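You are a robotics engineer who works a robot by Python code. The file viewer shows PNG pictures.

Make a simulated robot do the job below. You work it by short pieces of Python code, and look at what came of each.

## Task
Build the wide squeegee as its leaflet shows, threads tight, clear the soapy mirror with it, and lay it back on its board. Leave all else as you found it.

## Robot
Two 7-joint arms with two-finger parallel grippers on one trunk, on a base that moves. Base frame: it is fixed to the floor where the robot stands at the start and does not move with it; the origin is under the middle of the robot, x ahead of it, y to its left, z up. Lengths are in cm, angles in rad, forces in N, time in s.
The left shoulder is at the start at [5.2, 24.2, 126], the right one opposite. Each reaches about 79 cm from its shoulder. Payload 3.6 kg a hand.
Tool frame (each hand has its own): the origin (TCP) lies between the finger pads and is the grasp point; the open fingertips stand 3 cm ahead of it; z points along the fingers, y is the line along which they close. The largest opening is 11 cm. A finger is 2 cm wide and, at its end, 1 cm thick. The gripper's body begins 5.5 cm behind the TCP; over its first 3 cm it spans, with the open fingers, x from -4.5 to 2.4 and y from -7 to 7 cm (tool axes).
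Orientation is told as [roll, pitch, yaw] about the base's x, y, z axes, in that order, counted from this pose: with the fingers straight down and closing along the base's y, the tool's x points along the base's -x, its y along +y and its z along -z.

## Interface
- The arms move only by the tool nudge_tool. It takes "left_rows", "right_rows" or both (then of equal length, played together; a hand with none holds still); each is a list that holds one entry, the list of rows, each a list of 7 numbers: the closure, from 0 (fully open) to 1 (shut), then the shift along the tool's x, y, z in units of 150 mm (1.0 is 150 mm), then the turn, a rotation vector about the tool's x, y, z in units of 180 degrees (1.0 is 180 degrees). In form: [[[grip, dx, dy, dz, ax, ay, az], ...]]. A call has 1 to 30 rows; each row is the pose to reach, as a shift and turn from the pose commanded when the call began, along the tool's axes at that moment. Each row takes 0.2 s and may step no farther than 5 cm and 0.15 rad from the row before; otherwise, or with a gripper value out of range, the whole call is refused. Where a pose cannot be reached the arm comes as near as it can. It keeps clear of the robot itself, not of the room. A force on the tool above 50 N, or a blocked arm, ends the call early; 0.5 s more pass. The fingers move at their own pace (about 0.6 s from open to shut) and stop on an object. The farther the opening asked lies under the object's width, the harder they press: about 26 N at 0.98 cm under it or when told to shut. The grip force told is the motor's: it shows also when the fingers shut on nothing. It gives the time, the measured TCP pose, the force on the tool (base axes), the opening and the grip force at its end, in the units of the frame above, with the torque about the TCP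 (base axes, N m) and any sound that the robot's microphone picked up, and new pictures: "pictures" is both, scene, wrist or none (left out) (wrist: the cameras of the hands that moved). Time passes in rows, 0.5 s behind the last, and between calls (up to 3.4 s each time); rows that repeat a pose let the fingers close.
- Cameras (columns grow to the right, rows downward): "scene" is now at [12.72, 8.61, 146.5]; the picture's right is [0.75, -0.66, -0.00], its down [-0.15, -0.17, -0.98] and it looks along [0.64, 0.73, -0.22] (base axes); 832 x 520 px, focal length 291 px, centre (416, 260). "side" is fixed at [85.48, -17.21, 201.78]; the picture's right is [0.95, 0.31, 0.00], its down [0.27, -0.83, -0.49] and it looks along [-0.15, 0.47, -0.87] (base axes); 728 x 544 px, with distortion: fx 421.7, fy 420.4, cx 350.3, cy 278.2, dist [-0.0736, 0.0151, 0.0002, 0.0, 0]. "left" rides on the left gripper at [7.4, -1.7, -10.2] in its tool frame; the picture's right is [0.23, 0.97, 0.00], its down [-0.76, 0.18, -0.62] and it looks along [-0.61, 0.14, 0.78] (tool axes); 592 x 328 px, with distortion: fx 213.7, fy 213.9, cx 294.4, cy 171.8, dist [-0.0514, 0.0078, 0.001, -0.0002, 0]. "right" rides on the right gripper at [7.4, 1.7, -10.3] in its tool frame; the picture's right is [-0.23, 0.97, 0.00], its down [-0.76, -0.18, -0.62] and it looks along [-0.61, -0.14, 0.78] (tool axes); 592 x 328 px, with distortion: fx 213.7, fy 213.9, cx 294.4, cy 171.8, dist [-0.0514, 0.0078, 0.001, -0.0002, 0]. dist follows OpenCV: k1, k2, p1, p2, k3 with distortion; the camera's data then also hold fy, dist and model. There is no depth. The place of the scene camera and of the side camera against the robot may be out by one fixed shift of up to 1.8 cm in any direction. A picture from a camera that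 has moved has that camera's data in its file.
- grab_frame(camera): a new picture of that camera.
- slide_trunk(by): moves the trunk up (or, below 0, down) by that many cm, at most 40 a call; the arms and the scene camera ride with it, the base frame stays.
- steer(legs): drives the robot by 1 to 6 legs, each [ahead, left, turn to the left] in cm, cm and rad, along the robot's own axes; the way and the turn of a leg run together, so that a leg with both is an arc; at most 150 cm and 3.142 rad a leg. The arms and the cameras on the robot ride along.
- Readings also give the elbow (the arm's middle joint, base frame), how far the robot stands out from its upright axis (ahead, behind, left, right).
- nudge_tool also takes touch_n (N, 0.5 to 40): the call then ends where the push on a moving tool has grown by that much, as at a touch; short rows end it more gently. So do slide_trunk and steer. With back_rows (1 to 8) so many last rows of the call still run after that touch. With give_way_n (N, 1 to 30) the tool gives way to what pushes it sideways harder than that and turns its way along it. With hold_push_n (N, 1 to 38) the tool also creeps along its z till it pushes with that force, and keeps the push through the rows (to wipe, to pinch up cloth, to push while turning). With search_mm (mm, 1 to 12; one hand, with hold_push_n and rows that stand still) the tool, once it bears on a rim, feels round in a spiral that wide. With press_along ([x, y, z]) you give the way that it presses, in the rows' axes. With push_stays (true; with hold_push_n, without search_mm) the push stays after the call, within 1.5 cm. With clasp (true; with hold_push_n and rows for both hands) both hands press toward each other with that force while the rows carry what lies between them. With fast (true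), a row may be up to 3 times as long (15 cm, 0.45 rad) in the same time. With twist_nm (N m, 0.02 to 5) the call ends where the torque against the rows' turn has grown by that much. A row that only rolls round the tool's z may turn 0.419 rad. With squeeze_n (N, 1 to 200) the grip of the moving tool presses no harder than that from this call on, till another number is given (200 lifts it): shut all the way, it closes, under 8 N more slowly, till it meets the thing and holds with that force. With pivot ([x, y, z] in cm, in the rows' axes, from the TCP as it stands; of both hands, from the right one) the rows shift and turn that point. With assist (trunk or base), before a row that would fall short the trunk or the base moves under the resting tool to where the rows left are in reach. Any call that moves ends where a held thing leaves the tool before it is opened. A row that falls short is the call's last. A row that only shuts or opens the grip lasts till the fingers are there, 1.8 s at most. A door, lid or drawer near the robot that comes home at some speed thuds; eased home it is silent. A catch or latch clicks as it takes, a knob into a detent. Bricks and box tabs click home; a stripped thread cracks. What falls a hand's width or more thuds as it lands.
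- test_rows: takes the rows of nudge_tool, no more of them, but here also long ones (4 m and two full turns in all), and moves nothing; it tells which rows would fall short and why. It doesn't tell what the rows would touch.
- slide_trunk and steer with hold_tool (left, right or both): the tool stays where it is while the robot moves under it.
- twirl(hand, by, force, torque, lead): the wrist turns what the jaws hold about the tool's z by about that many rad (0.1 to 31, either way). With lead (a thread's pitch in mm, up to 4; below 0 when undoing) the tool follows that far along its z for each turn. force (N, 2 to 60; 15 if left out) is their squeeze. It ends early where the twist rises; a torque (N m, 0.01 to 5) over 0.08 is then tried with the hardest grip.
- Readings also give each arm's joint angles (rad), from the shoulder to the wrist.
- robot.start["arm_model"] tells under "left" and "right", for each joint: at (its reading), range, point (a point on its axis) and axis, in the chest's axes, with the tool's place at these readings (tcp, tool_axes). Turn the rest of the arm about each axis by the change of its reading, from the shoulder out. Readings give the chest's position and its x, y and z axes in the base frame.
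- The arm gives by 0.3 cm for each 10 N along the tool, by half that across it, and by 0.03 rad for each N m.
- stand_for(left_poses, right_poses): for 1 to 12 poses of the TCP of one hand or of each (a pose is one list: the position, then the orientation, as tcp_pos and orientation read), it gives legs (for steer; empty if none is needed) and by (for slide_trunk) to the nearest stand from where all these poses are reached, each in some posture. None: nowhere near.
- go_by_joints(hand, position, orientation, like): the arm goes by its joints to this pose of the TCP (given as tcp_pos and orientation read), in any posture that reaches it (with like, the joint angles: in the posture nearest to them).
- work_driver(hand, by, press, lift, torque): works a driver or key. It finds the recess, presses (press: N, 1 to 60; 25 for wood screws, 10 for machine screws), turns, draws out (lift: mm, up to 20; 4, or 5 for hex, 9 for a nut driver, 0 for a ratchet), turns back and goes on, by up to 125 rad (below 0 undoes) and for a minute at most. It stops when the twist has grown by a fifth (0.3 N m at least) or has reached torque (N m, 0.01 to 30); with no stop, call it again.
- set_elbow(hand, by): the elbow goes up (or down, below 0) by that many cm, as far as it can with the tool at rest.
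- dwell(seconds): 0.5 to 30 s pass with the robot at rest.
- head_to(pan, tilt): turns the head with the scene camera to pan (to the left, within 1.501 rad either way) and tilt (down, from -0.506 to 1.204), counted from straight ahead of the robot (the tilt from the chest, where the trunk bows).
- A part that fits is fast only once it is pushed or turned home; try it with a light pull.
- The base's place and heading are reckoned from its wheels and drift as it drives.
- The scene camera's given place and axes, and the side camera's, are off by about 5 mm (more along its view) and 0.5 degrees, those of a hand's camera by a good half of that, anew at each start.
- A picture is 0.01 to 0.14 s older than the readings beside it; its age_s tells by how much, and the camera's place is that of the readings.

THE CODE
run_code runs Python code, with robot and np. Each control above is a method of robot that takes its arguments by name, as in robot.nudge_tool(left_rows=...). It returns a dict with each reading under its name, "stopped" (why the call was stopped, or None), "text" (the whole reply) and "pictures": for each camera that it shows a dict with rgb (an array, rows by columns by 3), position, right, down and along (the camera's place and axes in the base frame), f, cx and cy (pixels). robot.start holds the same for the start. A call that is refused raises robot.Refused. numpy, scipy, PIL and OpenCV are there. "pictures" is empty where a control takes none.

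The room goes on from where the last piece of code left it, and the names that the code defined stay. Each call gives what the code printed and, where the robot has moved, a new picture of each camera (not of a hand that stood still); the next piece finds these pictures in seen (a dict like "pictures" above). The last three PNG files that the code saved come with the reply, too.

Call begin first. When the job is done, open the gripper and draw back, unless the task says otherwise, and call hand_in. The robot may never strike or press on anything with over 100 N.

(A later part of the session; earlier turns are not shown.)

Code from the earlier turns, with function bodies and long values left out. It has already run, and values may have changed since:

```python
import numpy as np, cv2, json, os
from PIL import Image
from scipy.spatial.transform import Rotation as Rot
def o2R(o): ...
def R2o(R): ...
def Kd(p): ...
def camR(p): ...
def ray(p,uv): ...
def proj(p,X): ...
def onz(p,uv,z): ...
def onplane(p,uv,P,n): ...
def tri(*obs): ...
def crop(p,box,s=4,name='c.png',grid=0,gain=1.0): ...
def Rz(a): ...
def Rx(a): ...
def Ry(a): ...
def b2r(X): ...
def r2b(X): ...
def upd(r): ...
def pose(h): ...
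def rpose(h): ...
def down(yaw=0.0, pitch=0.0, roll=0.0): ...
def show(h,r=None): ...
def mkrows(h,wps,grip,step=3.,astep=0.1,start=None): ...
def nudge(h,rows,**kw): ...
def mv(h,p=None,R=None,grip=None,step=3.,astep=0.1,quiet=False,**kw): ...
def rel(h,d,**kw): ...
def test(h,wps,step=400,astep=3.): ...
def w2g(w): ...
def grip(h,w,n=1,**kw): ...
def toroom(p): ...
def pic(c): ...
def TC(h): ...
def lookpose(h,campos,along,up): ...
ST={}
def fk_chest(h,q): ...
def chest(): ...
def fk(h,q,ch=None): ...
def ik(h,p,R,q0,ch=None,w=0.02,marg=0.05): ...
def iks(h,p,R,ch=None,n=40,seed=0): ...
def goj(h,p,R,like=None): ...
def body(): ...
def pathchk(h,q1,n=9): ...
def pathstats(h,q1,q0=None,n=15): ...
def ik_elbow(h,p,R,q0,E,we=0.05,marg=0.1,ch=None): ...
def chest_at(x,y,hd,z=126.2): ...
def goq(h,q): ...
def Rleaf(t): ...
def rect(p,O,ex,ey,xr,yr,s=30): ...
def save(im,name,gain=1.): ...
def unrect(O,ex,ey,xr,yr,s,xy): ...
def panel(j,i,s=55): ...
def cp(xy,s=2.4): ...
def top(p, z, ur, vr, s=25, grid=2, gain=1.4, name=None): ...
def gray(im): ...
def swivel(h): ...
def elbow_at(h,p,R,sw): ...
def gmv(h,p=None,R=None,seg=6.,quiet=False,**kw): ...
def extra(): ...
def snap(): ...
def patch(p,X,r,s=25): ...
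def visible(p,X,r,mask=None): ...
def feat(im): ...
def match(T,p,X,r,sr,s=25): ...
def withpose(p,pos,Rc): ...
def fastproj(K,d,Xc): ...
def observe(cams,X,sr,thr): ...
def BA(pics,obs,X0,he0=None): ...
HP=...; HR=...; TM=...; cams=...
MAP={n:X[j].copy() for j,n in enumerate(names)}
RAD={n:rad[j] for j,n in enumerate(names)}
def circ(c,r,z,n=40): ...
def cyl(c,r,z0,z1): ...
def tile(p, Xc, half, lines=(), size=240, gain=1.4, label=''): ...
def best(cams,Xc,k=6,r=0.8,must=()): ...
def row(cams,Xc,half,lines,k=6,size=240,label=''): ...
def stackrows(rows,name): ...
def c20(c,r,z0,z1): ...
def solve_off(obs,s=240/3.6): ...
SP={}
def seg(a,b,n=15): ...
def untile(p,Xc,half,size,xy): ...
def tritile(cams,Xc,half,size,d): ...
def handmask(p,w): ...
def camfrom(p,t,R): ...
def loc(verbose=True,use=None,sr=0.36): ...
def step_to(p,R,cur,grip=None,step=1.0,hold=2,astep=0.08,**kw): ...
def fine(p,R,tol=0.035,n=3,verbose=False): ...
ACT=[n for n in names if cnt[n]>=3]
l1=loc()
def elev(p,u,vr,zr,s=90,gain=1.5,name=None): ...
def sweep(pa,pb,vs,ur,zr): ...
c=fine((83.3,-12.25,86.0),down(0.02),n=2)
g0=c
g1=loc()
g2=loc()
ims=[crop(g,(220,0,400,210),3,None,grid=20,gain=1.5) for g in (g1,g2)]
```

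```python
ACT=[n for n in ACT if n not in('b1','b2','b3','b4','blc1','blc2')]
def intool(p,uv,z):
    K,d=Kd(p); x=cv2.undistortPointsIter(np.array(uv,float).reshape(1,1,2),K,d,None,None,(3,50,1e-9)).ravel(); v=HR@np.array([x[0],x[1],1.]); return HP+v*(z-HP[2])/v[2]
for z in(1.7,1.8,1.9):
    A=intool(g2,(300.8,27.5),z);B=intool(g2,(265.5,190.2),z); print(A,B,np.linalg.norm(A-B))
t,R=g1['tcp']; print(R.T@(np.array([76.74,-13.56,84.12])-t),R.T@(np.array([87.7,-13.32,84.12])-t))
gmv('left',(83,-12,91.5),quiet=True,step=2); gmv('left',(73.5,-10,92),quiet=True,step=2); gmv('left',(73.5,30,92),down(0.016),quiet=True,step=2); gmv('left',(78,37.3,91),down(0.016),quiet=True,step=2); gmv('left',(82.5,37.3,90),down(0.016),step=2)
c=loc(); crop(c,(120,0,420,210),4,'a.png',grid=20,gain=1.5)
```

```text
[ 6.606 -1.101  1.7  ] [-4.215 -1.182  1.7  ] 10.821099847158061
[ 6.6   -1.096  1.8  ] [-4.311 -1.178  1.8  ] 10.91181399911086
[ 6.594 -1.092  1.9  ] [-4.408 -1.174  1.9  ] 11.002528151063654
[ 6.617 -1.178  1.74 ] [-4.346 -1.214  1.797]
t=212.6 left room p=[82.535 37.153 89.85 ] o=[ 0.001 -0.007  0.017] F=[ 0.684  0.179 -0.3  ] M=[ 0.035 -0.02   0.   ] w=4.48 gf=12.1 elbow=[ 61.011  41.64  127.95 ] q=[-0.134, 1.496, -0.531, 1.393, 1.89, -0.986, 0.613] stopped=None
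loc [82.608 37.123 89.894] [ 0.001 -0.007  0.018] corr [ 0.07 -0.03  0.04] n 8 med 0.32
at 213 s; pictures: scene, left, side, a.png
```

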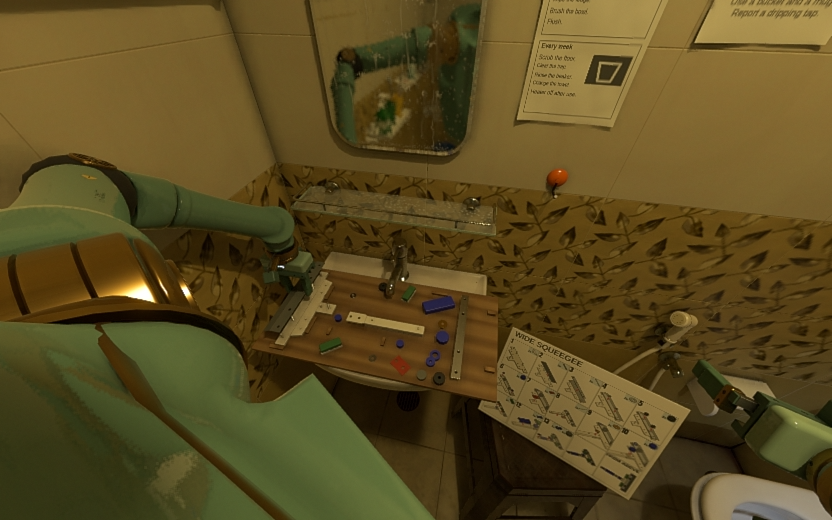

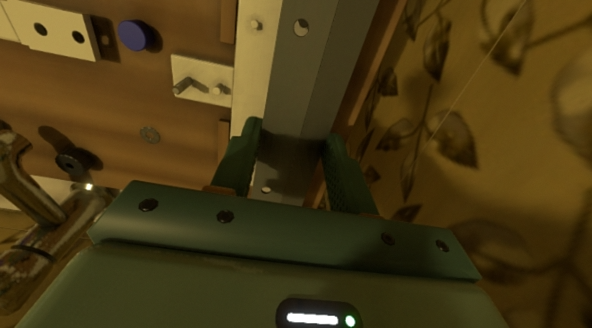

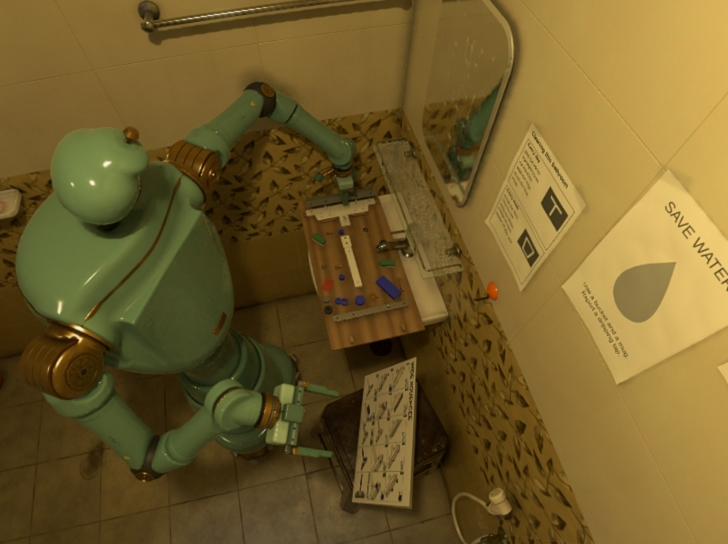

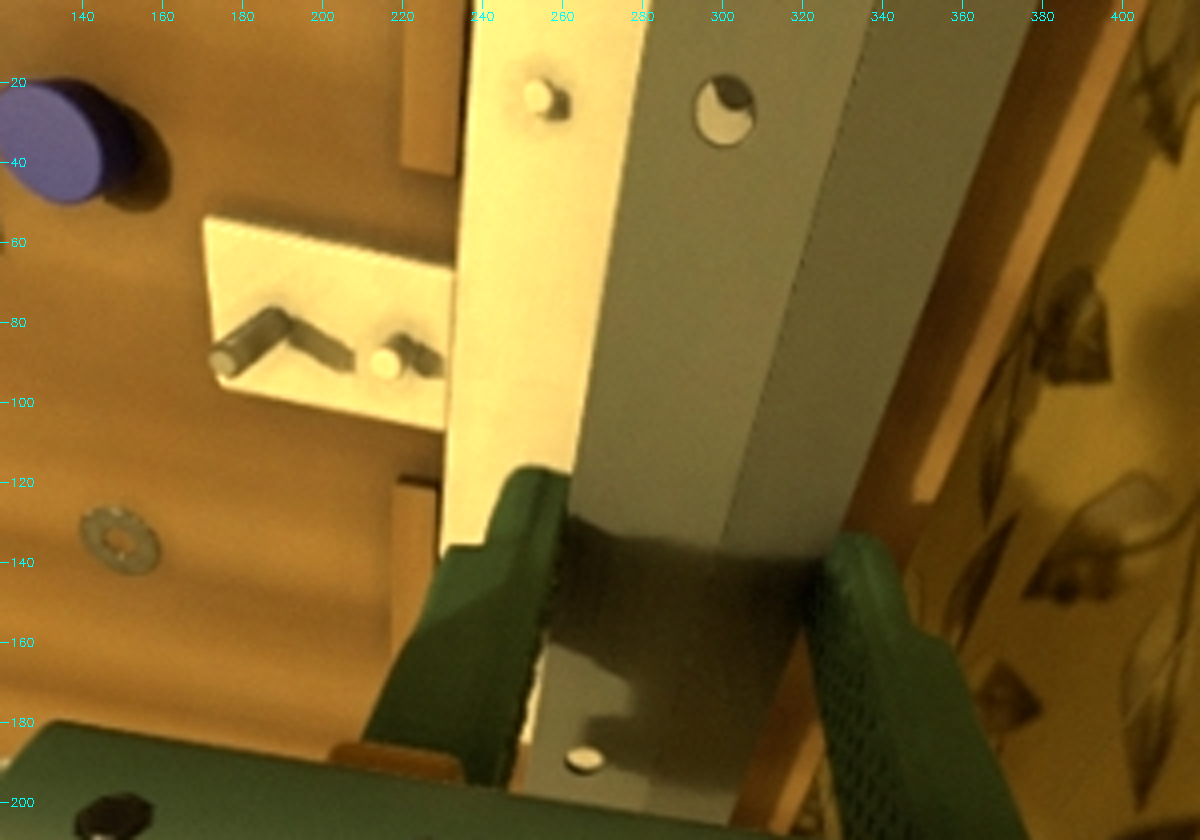

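```python
for i in range(3):
    upd(robot.set_elbow(hand='left',by=-8)); print(swivel('left'),b2r(ST['left_elbow']),ST['stopped'])
    if swivel('left')<0.6: break
HD=0.016; HC=np.array([81.42,36.18]); hu=np.array([np.cos(HD),np.sin(HD)]); hv=np.array([-np.sin(HD),np.cos(HD)])
T1=HC-5.46*hu; T2=HC+5.46*hu; print(T1,T2)
def fit2(A,B,Pa,Pb,zc):
    # tool pose (pointing down) that puts tool points A,B over Pa,Pb
    d=down(0)@(B-A); psi=np.arctan2(Pb[1]-Pa[1],Pb[0]-Pa[0])-np.arctan2(d[1],d[0]); psi=(psi+np.pi)%(2*np.pi)-np.pi; R=down(psi)
    m=R@((A+B)/2); return np.array([(Pa[0]+Pb[0])/2-m[0],(Pa[1]+Pb[1])/2-m[1],zc]),R
A=intool(g2,(300.8,27.5),1.82);B=intool(g2,(265.5,190.2),1.82)
P,R=fit2(A,B,T1,T2,88.15); print(P,R2o(R))
c=loc(); step_to(P+[0,0,0.3],R,c['tcp'],step=0.5)
c=fine(P,R,tol=0.03,n=4,verbose=True)
def over(p,box,s,lines,gain=1.5,name=None):
    im=crop(p,box,s,None,gain=gain); x0,y0=max(int(round(box[0])),0),max(int(round(box[1])),0)
    for k,L in enumerate(lines):
        for q in proj(p,L).reshape(-1,2): cv2.circle(im,(int((q[0]-x0+.5)*s*16),int((q[1]-y0+.5)*s*16)),10,[(0,255,255),(255,0,255)][k%2],-1,cv2.LINE_AA,4)
    if name: Image.fromarray(im).save(name)
    return im
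L=[circ(T1,0.22,85.8,17),circ(T2,0.22,85.8,17)]
Image.fromarray(np.hstack([over(c,(280,5,325,50),12,L),over(c,(243,165,288,210),12,L)])).save('a.png')
```

```text
1.619619132512593 [ 56.173  41.948 120.54 ] None
1.0826305282339246 [ 53.844  38.132 112.42 ] None
0.17398564588263307 [ 56.183  25.785 104.9  ] None
[75.961 36.093] [86.879 36.267]
[82.527 37.343 88.15 ] [0.    0.    0.023]
loc [82.59  37.103 89.904] [ 0.003 -0.005  0.017] corr [ 0.08 -0.04  0.05] n 8 med 0.3
  err [-0.004  0.026 -0.266] [ 0.003 -0.005 -0.002]
  err [ 0.071 -0.019 -0.061] [-0.001  0.004 -0.001]
  err [-0.038  0.013  0.033] [-0.    -0.001  0.003]
  err [-0.04  -0.017  0.091] [ 0.    -0.001  0.003]
  err [-0.007  0.066  0.007] [ 0.001 -0.001 -0.006]
fine [82.534 37.277 88.143] [-0.001  0.001  0.029] err [-0.007  0.066  0.007] [ 0.001 -0.001 -0.006]
at 221 s; pictures: scene, left, side, a.png
```

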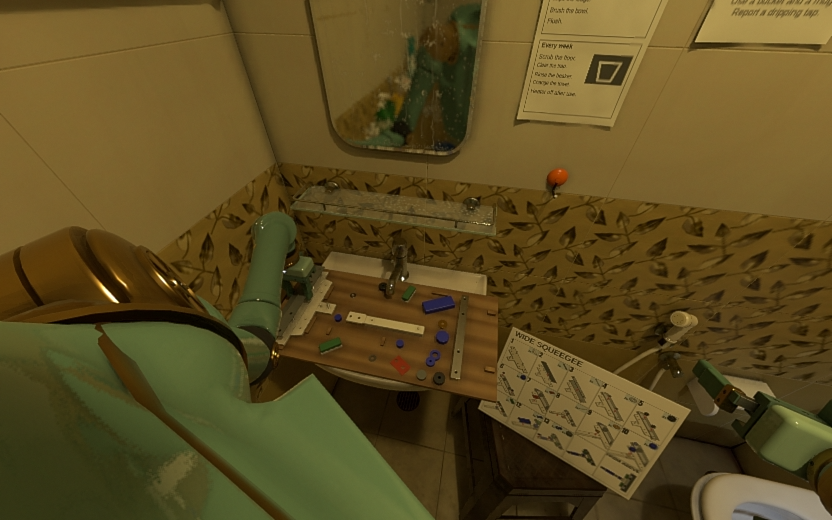

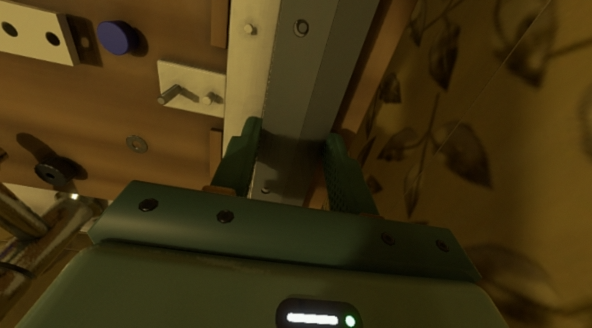

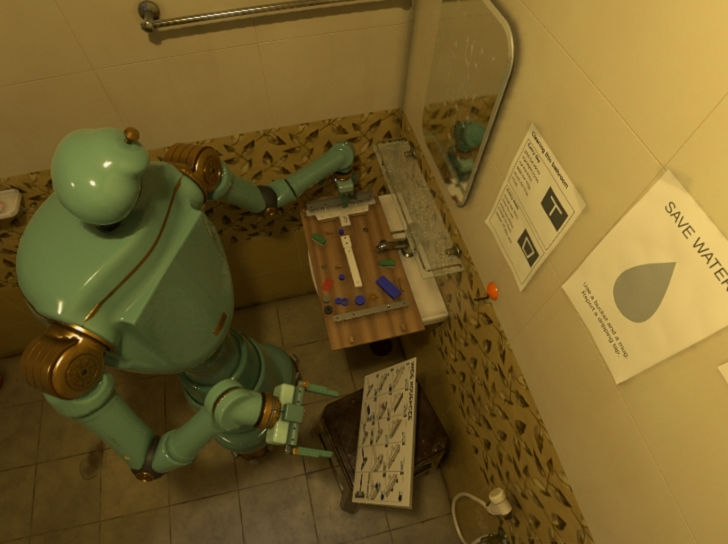

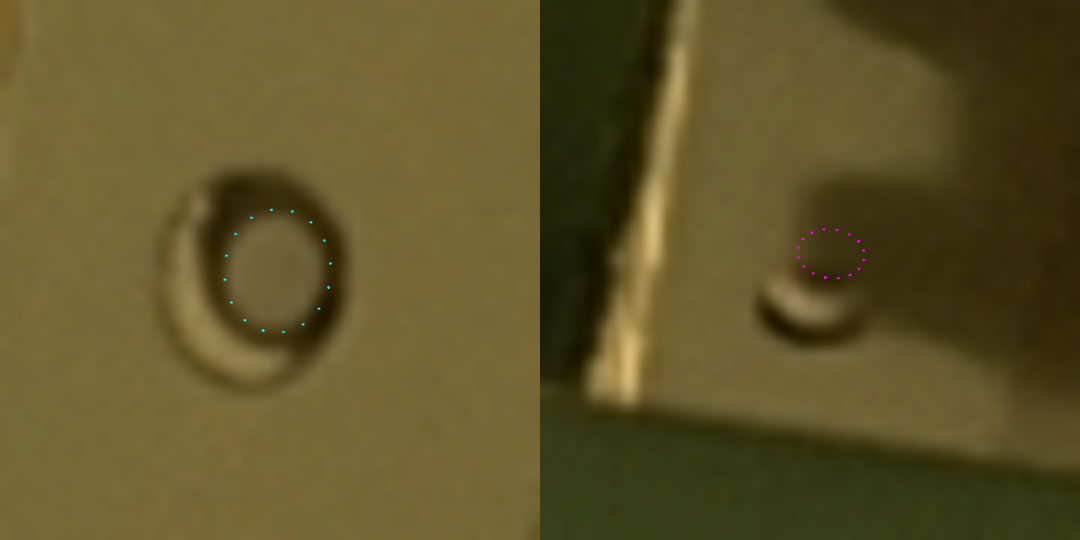

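```python
def errs(c,pts,tg):
    t,R=c['tcp']; return [(np.array(g)-(t+R@a)[:2]).round(2) for a,g in zip(pts,tg)]
t,Rm=c['tcp']; Rh=Rot.from_rotvec(0.6*Rot.from_matrix(R@Rm.T).as_rotvec()).as_matrix()@Rm
step_to(t+np.array([0,0.05,-0.15]),Rh,c['tcp']); c=loc(); print(errs(c,[A,B],[T1,T2]))
if max(np.linalg.norm(e) for e in errs(c,[A,B],[T1,T2]))<0.11:
    rel('left',(0,0,-0.8),step=0.08,touch_n=4); c=loc(); print(errs(c,[A,B],[T1,T2]))
Image.fromarray(np.hstack([over(c,(280,5,325,50),12,L),over(c,(243,165,288,210),12,L)])).save('a.png')
```

```text
loc [82.579 37.321 87.917] [-0.001  0.003  0.029] corr [-0.09 -0.01 -0.  ] n 7 med 1.18
[array([-0.05,  0.06]), array([-0.06,  0.  ])]
t=224.7 left room p=[82.391 37.481 87.1  ] o=[-0.001  0.003  0.029] F=[ 0.88   1.107 -0.1  ] M=[-0.004  0.014  0.03 ] w=4.48 gf=12.2 elbow=[ 55.695  26.337 104.93 ] q=[0.157, 0.438, 0.857, 1.309, 0.932, -2.122, 0.384] stopped=None
loc [82.42  37.373 87.095] [-0.001  0.003  0.03 ] corr [ 0.03 -0.11 -0.  ] n 7 med 1.31
[array([0.11, 0.01]), array([ 0.1 , -0.06])]
at 225 s; pictures: scene, left, side, a.png
```

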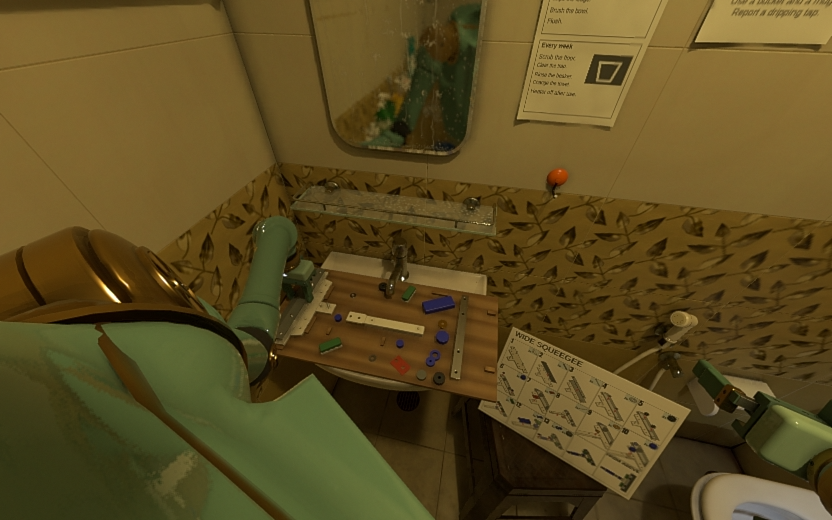

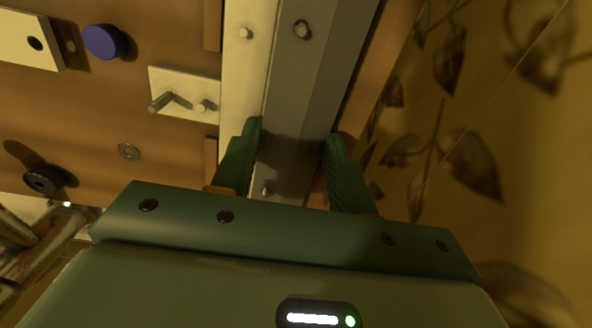

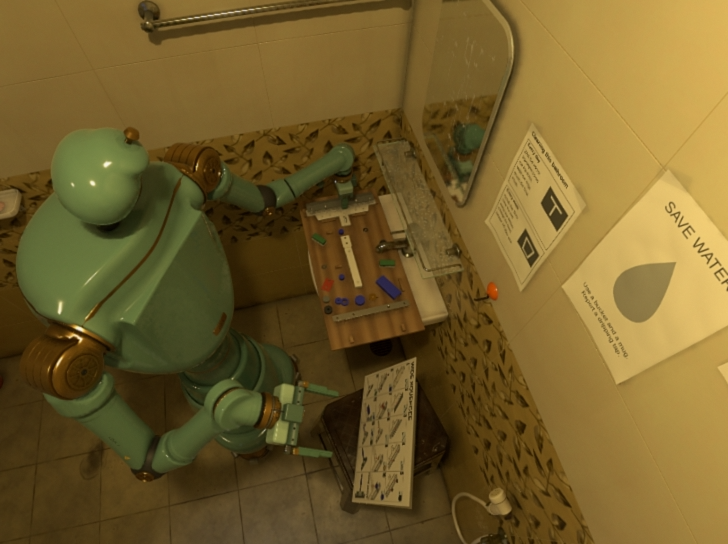

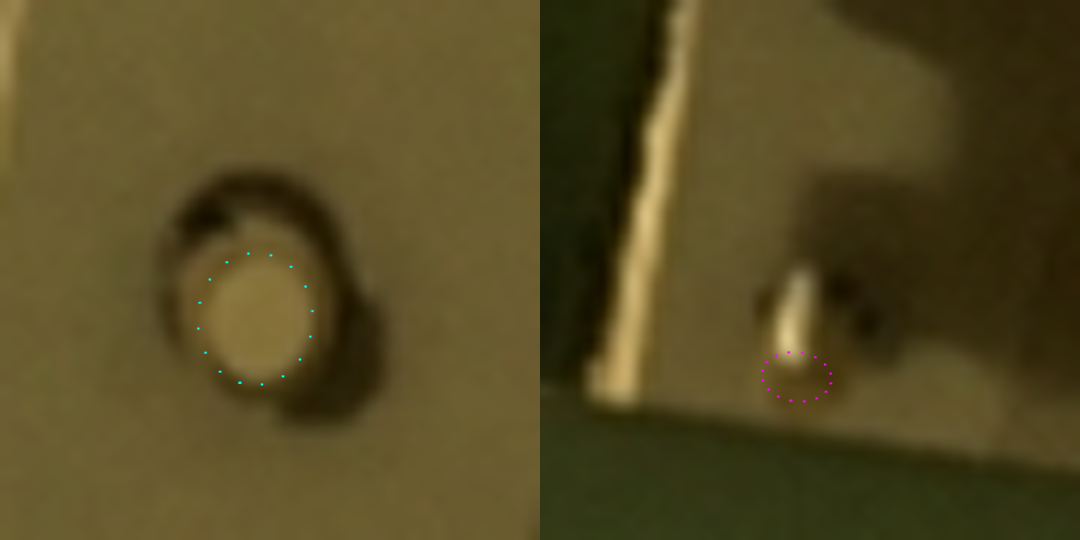

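```python
r=rel('left',(0.08,-0.02,-0.42),step=0.07,touch_n=4); c=loc(); print(errs(c,[A,B],[T1,T2]))
if c['tcp'][0][2]<86.85:
    rows=[[w2g(w),0,0,0,0,0,0] for w in (4.8,5.0,5.4,5.6,5.6)]; nudge('left',rows); show('left')
    rel('left',(0,0,4),step=1.0)
    gmv('left',(80,29,91),down(0.9),grip=w2g(8))
    c=loc(); top(c,83.7,(67,96),(26,43),32,name='a.png')
```

```text
t=226.6 left room p=[82.576 37.361 86.75 ] o=[-0.001  0.003  0.029] F=[ 0.476  0.417 -0.8  ] M=[-0.014 -0.004 -0.01 ] w=4.48 gf=12.6 elbow=[ 55.747  26.307 104.6  ] q=[0.159, 0.442, 0.848, 1.293, 0.923, -2.101, 0.377] stopped=None
loc [82.565 37.274 86.738] [-0.001  0.003  0.029] corr [-0.01 -0.09 -0.01] n 6 med 1.2
[array([-0.04,  0.11]), array([-0.04,  0.04])]
t=228.3 left room p=[82.61  37.341 86.76 ] o=[-0.     0.003  0.02 ] F=[ 0.051  0.086 -0.1  ] M=[-0.004  0.014 -0.01 ] w=5.63 gf=0.0 elbow=[ 55.907  26.619 104.91 ] q=[0.159, 0.443, 0.846, 1.292, 0.925, -2.101, 0.372] stopped=None
t=229.5 left room p=[82.567 37.366 90.77 ] o=[0.    0.002 0.02 ] F=[ 0.943  0.027 -0.7  ] M=[0.027 0.007 0.   ] w=5.63 gf=0.0 elbow=[ 56.569  25.455 105.33 ] q=[0.202, 0.424, 0.911, 1.412, 0.998, -2.33, 0.466] stopped=None
t=231.9 left room p=[80.041 28.96  90.95 ] o=[-0.001 -0.004  0.902] F=[ 0.071 -0.274  0.2  ] M=[-0.007  0.027  0.   ] w=8.04 gf=0.1 elbow=[ 56.249  13.357 103.18 ] q=[0.396, 0.059, 1.056, 1.696, 0.658, -2.447, 1.232] stopped=None
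loc [80.02  28.978 91.041] [-0.001 -0.004  0.902] corr [-0.02  0.02  0.09] n 8 med 0.61
at 232 s; pictures: scene, left, side, a.png
```

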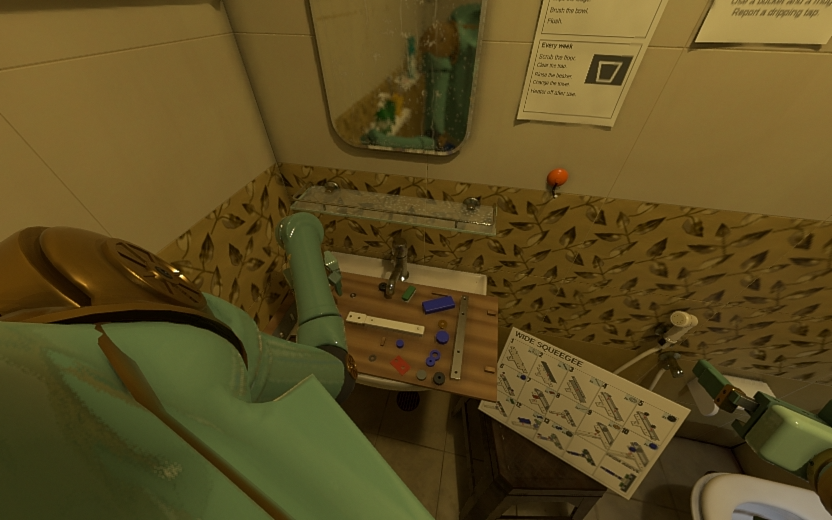

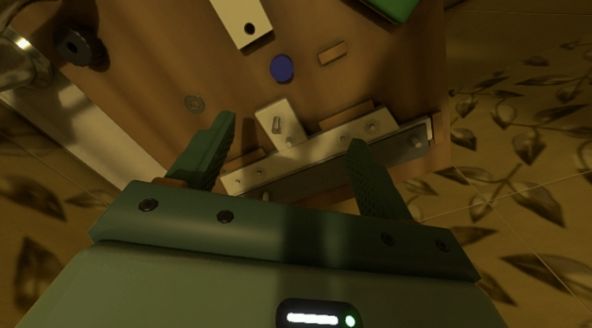

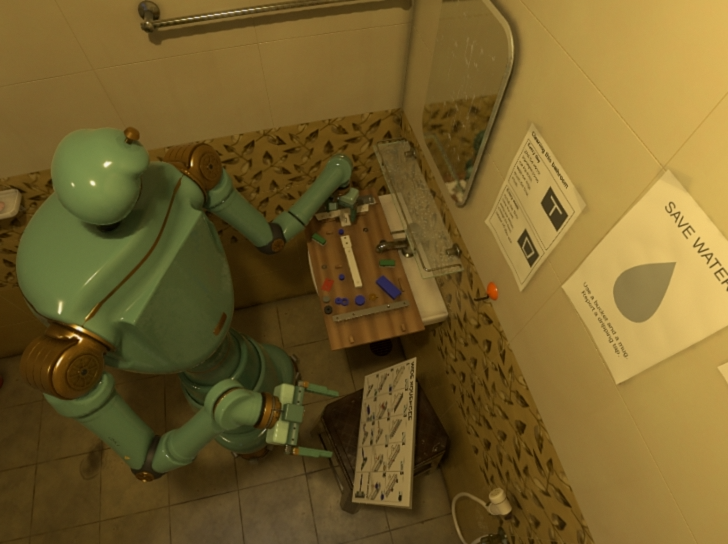

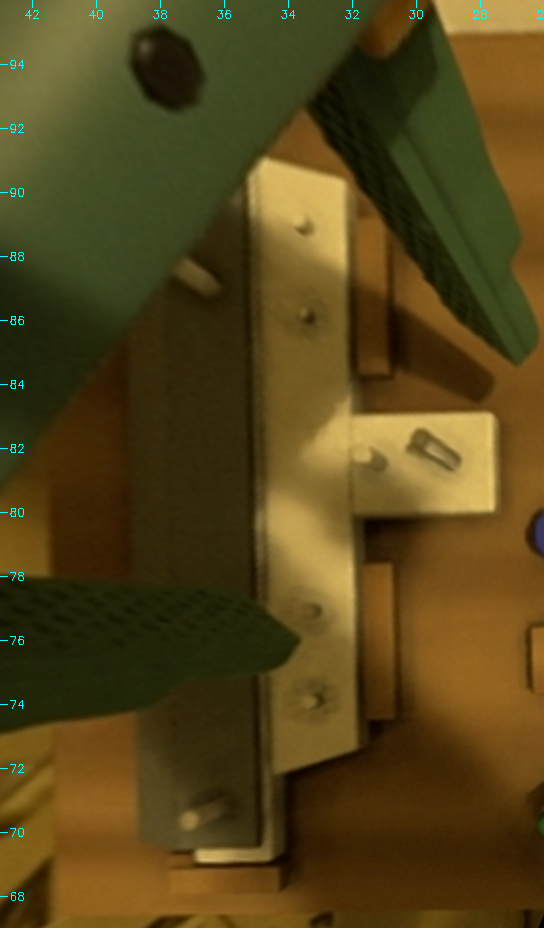

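```python
def addLM(new,cams_,iters=((0.6,0.8),(0.32,0.82))):
    for n,(u,v,z,r) in new.items():
        Xn=np.array([u,v,z],float)
        for sr,thr in iters:
            vis=np.array([visible(p,Xn,r+0.1,handmask(p,p.get('w',11))) for p in cams_]); tilt=np.array([(p['position'][2]-Xn[2])/np.linalg.norm(p['position']-Xn) for p in cams_])
            i0=int((vis*tilt**4).argmax()); Tm=feat(patch(cams_[i0],Xn,r)); ob=[(cams_[i0],proj(cams_[i0],Xn))]
            for i,p in enumerate(cams_):
                if i!=i0 and vis[i]>4.5 and tilt[i]>0.55:
                    uv,m=match(Tm,p,Xn,r,sr)
                    if m>thr: ob.append((p,uv))
            if len(ob)<3: break
            Xn,e=tri(*ob); ob2=[o for o,ee in zip(ob,e) if ee<max(0.06,2*np.median(e))]
            if len(ob2)>=3: Xn,e=tri(*ob2)
        ok=len(ob)>=3 and np.median(e)<0.05
        if ok: MAP[n]=Xn;RAD[n]=r;TM[n]=(feat(patch(cams_[i0],Xn,r)),i0); ACT.append(n)
        print(n,Xn.round(2),len(ob),np.median(e) if len(ob)>=3 else None,ok,end=' | ')
ACT=[n for n in ACT if n not in('hc1','hc2','hc7','hc8','hc3','hc9')]
addLM({'st1':(78.4,30.8,83.3,.6),'st2':(73.5,30.7,83.3,.6),'st3':(84.3,30.9,83.3,.6),'st4':(89.3,31,83.3,.6),'st5':(68,34.4,83.3,.6),'st6':(68,38,83.3,.6),'bk1':(75.4,25.9,83.3,1.4),'bk2':(75.8,11.8,83.3,1.4),
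 'pp1':(74.2,33.1,83.8,.48),'pp2':(77.1,33.2,83.8,.48),'pp3':(85.9,33.3,83.8,.48),'pp4':(88.8,33.4,83.8,.48),'bc1b':(66.9,42.1,82.7,.8),'bc3':(95,42.5,82.7,.8),'hp1':(80.8,16,84.7,.48),'hp2':(81,4,84.7,.48),'cap1':(75.9,7.5,83.9,1.2),'cap2':(79.6,25.4,83.9,1.2),'btn':(69.5,1.2,83.6,1.4)},cams)
print()
cb=c; Image.fromarray(np.hstack([tile(cb,[*SP['P1'],84.2],2.2,c20(SP['P1'],.25,83.65,85.0),400),tile(cb,[*T2,84.6],2.2,c20(T2,.3,83.65,85.8),400)])).save('b.png')
print('s2',onz(g0,(1140/4+149.5,264/4-.5),84.15))
gmv('left',(80,20,94),down(0.3),quiet=True); gmv('left',(83,-6,93),down(0.02),grip=w2g(3.6),quiet=True)
c=fine((83.3,-6.1,89),down(0.02),n=1); top(c,84.15,(74,90),(-10,-2),50,grid=1,name='a.png')
```

```text
st1 [78.4 30.8 83.3] 2 None False | st2 [73.43 30.7  83.35] 3 0.02 True | st3 [84.24 30.95 83.34] 8 0.035 True | st4 [89.25 31.04 83.38] 6 0.02 True | st5 [68.  34.4 83.3] 1 None False | st6 [68.  38.  83.3] 2 None False | bk1 [75.38 25.82 83.05] 6 0.01 True | bk2 [75.81 11.82 83.14] 1 None False | pp1 [74.24 32.74 83.47] 1 None False | pp2 [76.98 32.96 83.23] 1 None False | pp3 [85.9 33.3 83.8] 1 None False | pp4 [88.74 33.41 83.94] 2 None False | bc1b [66.9 42.1 82.7] 1 None False | bc3 [95.  42.5 82.7] 2 None False | hp1 [80.8 16.  84.7] 1 None False | hp2 [81.04  3.95 84.43] 5 0.07 False | cap1 [75.9  7.5 83.9] 2 None False | cap2 [79.58 25.35 83.81] 6 0.025 True | btn [69.5  1.2 83.6] 1 None False | 
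s2 [76.632 -6.108 84.15 ]
fine [83.294 -6.03  89.23 ] [-0.    -0.002  0.02 ] err [ 0.006 -0.07  -0.23 ] [0.    0.002 0.   ]
at 237 s; pictures: scene, left, side, b.png, a.png
```

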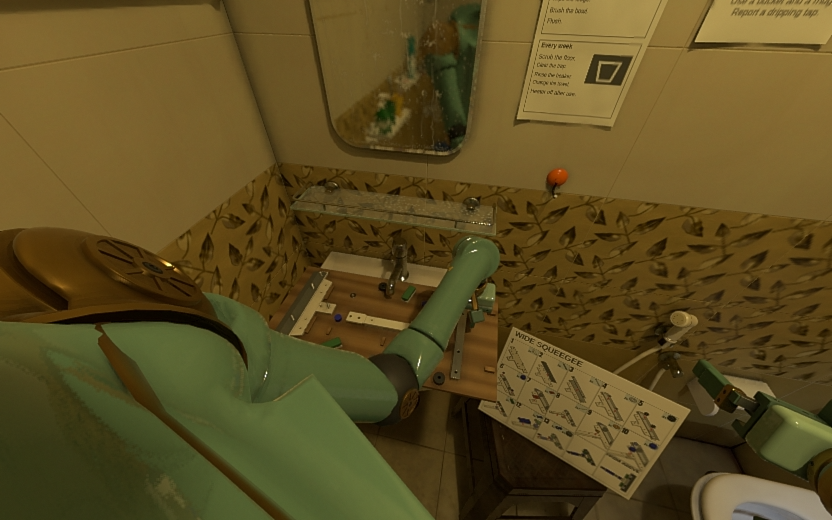

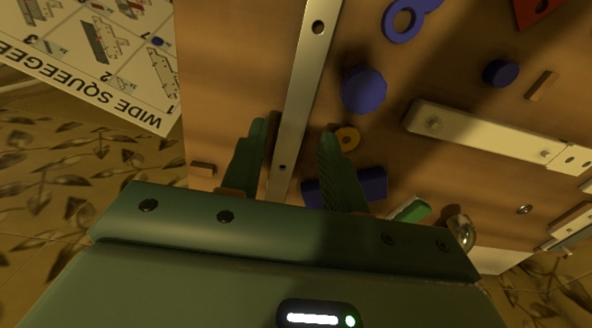

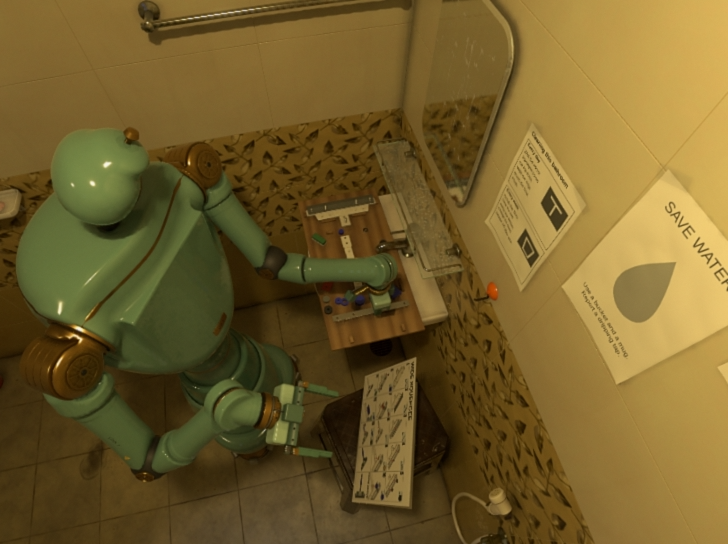

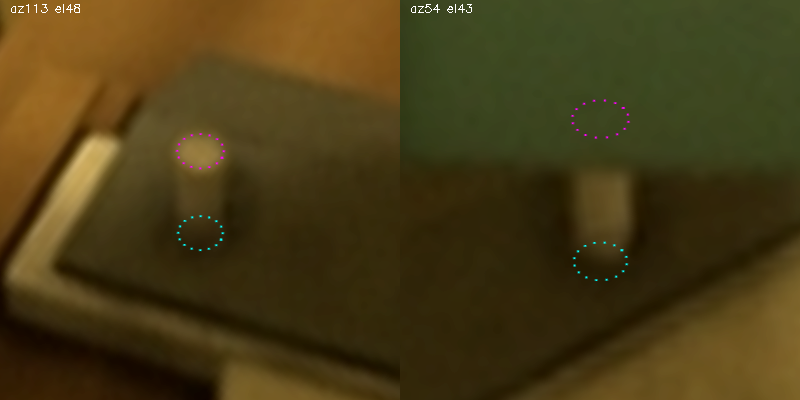

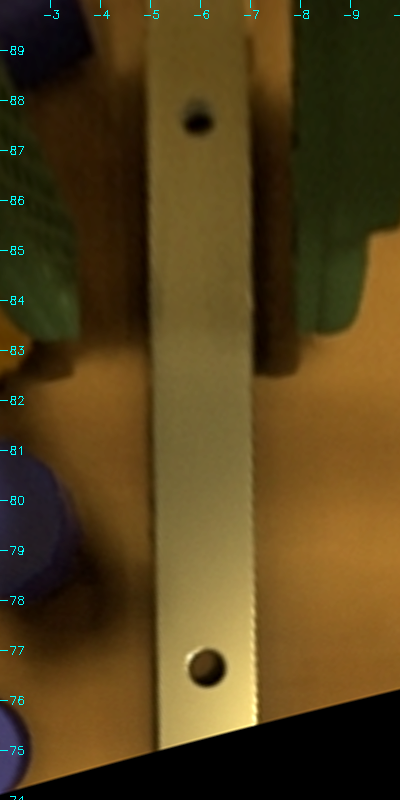

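```python
step_to(np.array((83.3,-6.0,86.85)),down(0.016),c['tcp'],step=0.4,touch_n=6); show('left')
c=fine((83.3,-6.0,86.7),down(0.016),tol=0.06,n=2)
ACT=[n for n in ACT if n not in('s1','s2','s3','s4','sc1','sc2')]
grip('left',0,squeeze_n=14); g1=loc()
rel('left',(0,0,1.5),step=0.3); g2=loc()
ims=[crop(g,(240,0,380,210),4,None,grid=20,gain=1.5) for g in (g1,g2)]
Image.fromarray(np.hstack(ims)).save('a.png')
```

```text
t=239.1 left room p=[83.279 -6.085 86.87 ] o=[ 0.    -0.002  0.02 ] F=[ 0.497  0.057 -0.1  ] M=[ 0.037  0.024 -0.03 ] w=3.64 gf=0.0 elbow=[ 56.449   4.836 105.26 ] q=[0.504, -0.12, 0.201, 1.269, 0.513, -2.087, 1.093] stopped=None
fine [83.289 -5.988 86.709] [-0.    -0.001  0.011] err [ 0.011 -0.012 -0.009] [0.    0.001 0.005]
t=242.1 left room p=[83.5   -5.925 86.71 ] o=[-0.002  0.006  0.017] F=[-0.577 -0.589  1.6  ] M=[ 0.014  0.004 -0.01 ] w=1.93 gf=12.2 elbow=[ 56.629   4.708 105.23 ] q=[0.506, -0.119, 0.208, 1.26, 0.518, -2.087, 1.087] stopped=None
loc (reading only) [83.5   -5.925 86.71 ] [-0.002  0.006  0.017]
t=243.5 left room p=[83.365 -6.077 88.23 ] o=[-0.002  0.006  0.017] F=[ 0.574 -0.8   -0.5  ] M=[-0.014 -0.004  0.02 ] w=1.92 gf=12.8 elbow=[ 56.031   4.34  105.53 ] q=[0.513, -0.145, 0.234, 1.312, 0.524, -2.159, 1.101] stopped=None
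loc (reading only) [83.365 -6.077 88.23 ] [-0.002  0.006  0.017]
at 244 s; pictures: scene, left, side, a.png
```

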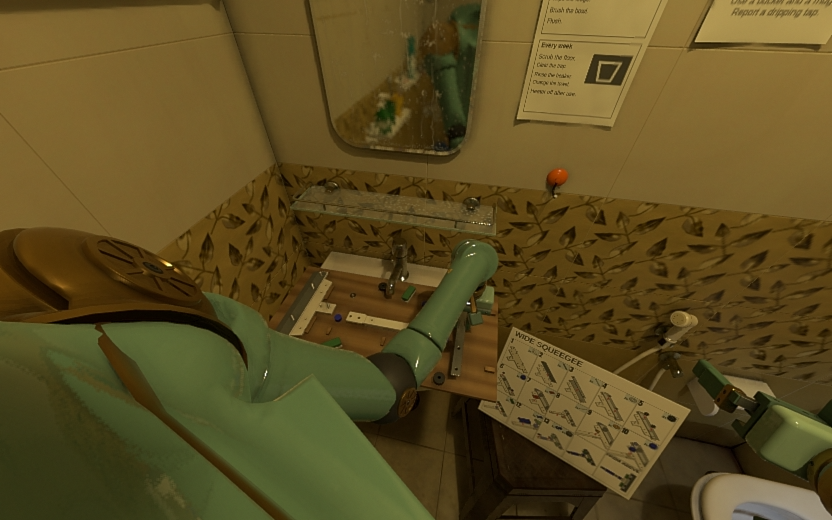

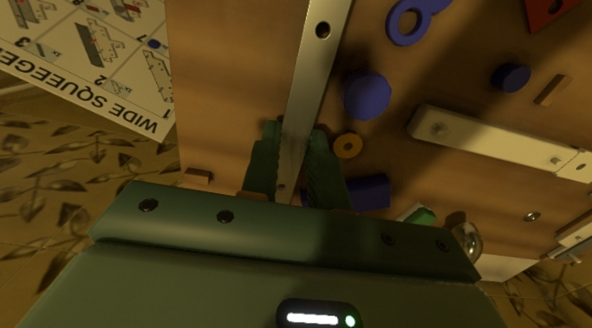

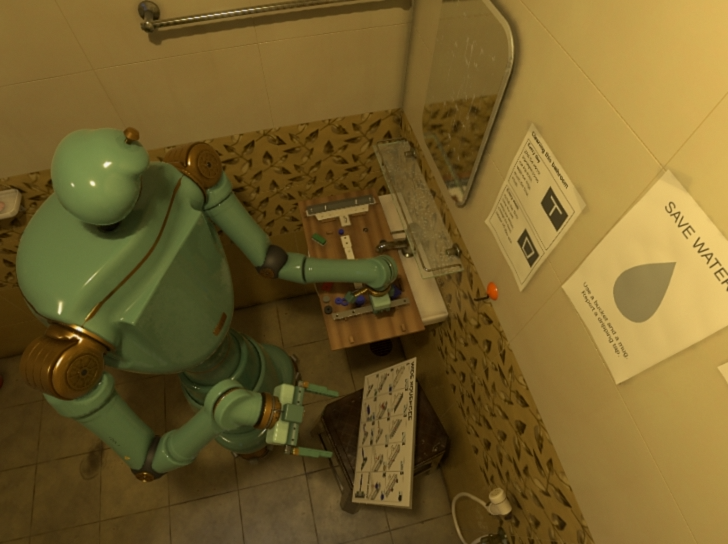

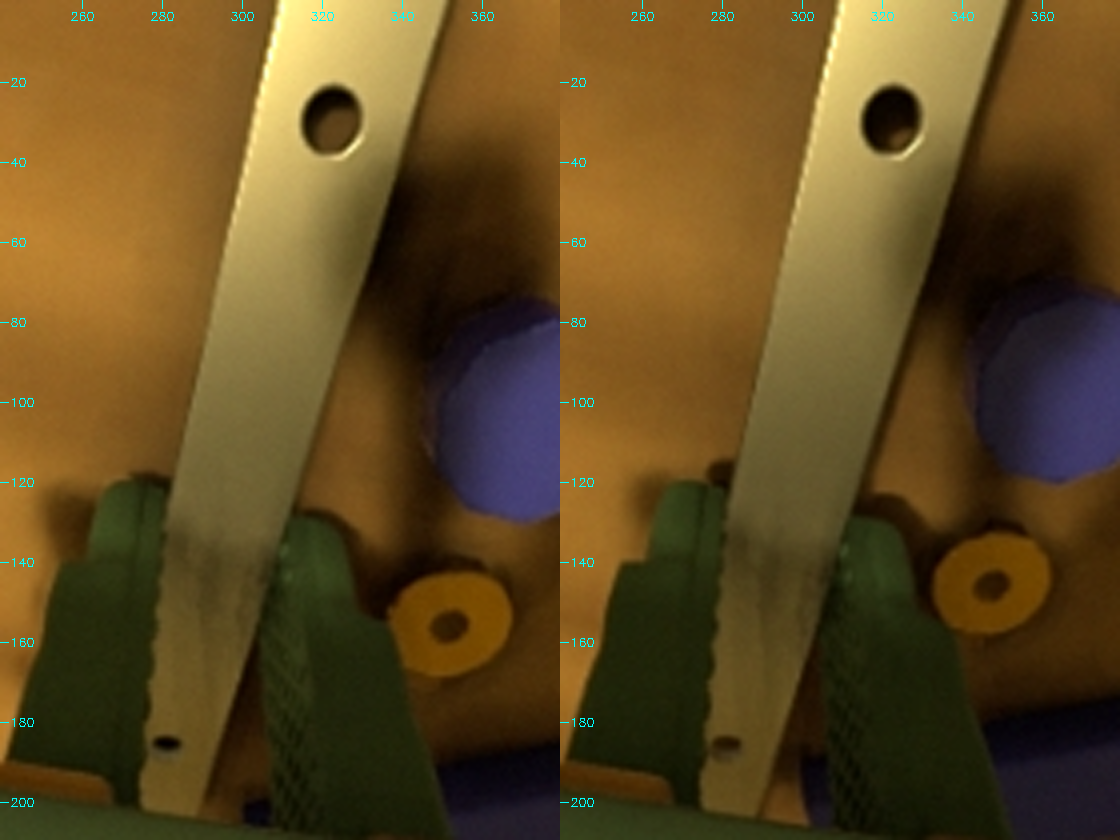

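```python
for z in(2.45,2.55,2.65):
    A=intool(g2,(322.5,30.0),z);B=intool(g2,(281,186.3),z); print(A,B,np.linalg.norm(A-B))
A=intool(g2,(322.5,30.0),2.56);B=intool(g2,(281,186.3),2.56)
def lowelbow(mx=0.7):
    for i in range(4):
        if swivel('left')<mx: break
        upd(robot.set_elbow(hand='left',by=-5))
gmv('left',(83,-6,91.5),quiet=True,step=2); gmv('left',(73.5,-4,92),quiet=True,step=2); lowelbow(); gmv('left',(73.5,15,92),down(0.016),quiet=True,step=2); lowelbow(); gmv('left',(73.5,30,92),down(0.016),quiet=True,step=2); lowelbow(); gmv('left',(78,36.2,91),down(0.016),quiet=True,step=2); lowelbow(); gmv('left',(82.5,36.2,90),down(0.016),step=2)
P,R=fit2(A,B,T1,T2,89.0); print(P,R2o(R))
c=loc(); step_to(P+[0,0,0.3],R,c['tcp'],step=0.5)
c=fine(P,R,tol=0.04,n=3,verbose=True); print(errs(c,[A,B],[T1,T2]))
Image.fromarray(np.hstack([over(c,(300,7,345,52),12,L),over(c,(258,162,303,207),12,L)])).save('a.png')
```

```text
[6.706 0.026 2.45 ] [-4.236  0.001  2.45 ] 10.94212491478274
[6.701 0.039 2.55 ] [-4.327  0.014  2.55 ] 11.028427517109339
[6.696 0.052 2.65 ] [-4.418  0.027  2.65 ] 11.11473011943594
t=255.8 left room p=[82.57  36.124 89.98 ] o=[0.001 0.007 0.018] F=[-0.065 -0.309 -0.6  ] M=[-0.005 -0.009  0.05 ] w=1.92 gf=12.8 elbow=[ 54.808  29.175 105.93 ] q=[0.054, 0.527, 0.721, 1.417, 1.178, -2.215, 0.607] stopped=None
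[82.603 36.174 89.   ] [0.    0.    0.018]
loc [82.498 36.075 89.911] [0.001 0.007 0.018] corr [-0.07 -0.05 -0.07] n 11 med 0.89
  err [-0.036  0.037 -0.293] [-0.003  0.003  0.003]
  err [ 0.043  0.011 -0.048] [0.005 0.003 0.002]
  err [ 0.018 -0.02   0.069] [-0.002 -0.005  0.002]
  err [ 0.007 -0.02   0.03 ] [-0.003  0.002  0.001]
fine [82.596 36.194 88.97 ] [ 0.003 -0.002  0.017] err [ 0.007 -0.02   0.03 ] [-0.003  0.002  0.001]
[array([ 0.06, -0.03]), array([-0.06, -0.02])]
at 259 s; pictures: scene, left, side, a.png
```

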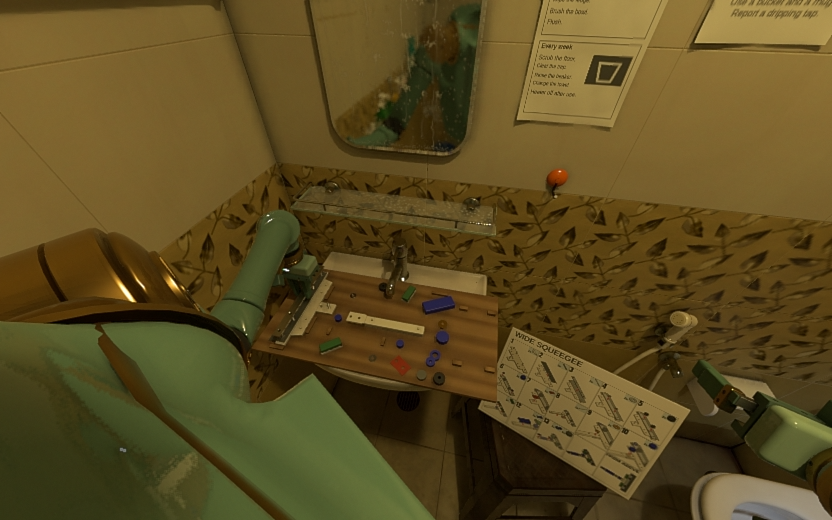

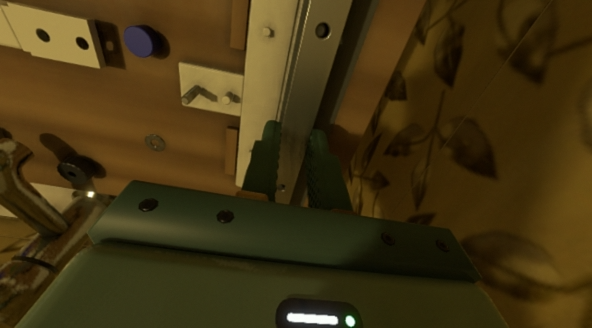

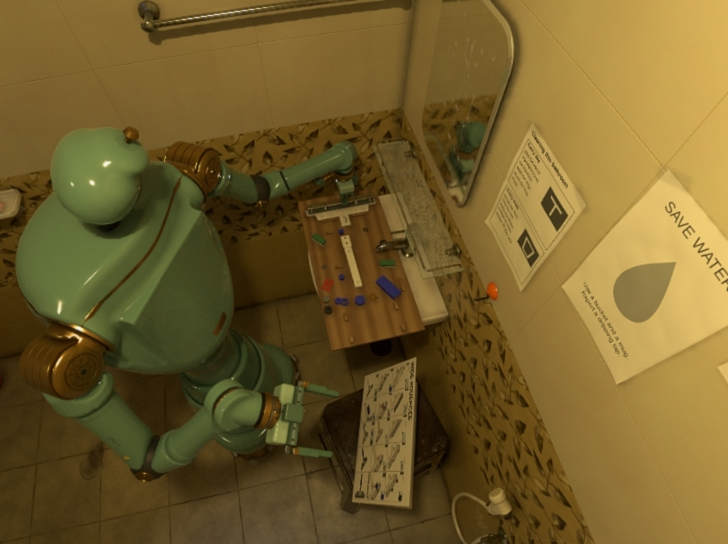

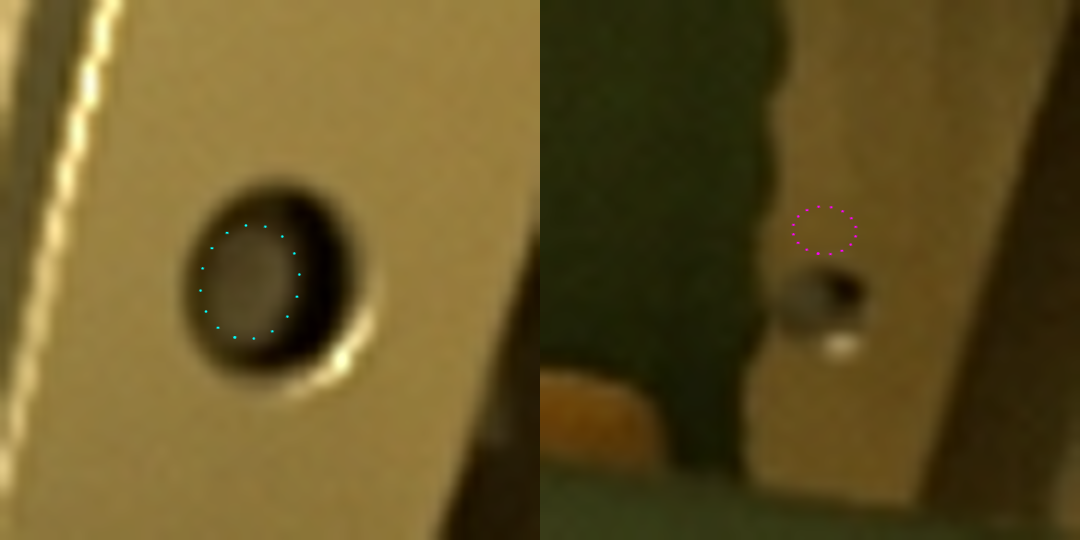

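```python
r=rel('left',(0.07,-0.01,-0.25),step=0.07,touch_n=4); c=loc(); print(errs(c,[A,B],[T1,T2]))
if not r['stopped']:
    r=rel('left',(0,0,-0.6),step=0.07,touch_n=4); c=loc(); print(errs(c,[A,B],[T1,T2]))
Image.fromarray(np.hstack([over(c,(300,7,345,52),12,L),over(c,(258,162,303,207),12,L)])).save('a.png')
```

```text
t=259.8 left room p=[82.655 36.329 88.88 ] o=[0.006 0.    0.015] F=[ 0.288  0.295 -1.4  ] M=[ 0.019  0.012 -0.02 ] w=1.92 gf=12.6 elbow=[ 54.612  29.255 105.89 ] q=[0.049, 0.527, 0.705, 1.381, 1.136, -2.138, 0.562] stopped=None
loc [82.662 36.195 88.858] [ 0.006 -0.     0.016] corr [ 0.01 -0.13 -0.02] n 10 med 1.08
[array([-0.  , -0.05]), array([-0.12, -0.03])]
t=261.9 left room p=[82.728 36.217 88.18 ] o=[0.003 0.    0.016] F=[ 0.705 -0.181 -1.1  ] M=[-0.007  0.027  0.   ] w=1.92 gf=12.6 elbow=[ 54.745  29.502 106.09 ] q=[0.049, 0.531, 0.696, 1.358, 1.121, -2.103, 0.541] stopped=None
loc [82.711 36.223 88.127] [ 0.003 -0.     0.017] corr [-0.02  0.01 -0.05] n 9 med 1.05
[array([-0.05, -0.07]), array([-0.17, -0.05])]
at 262 s; pictures: scene, left, side, a.png
```

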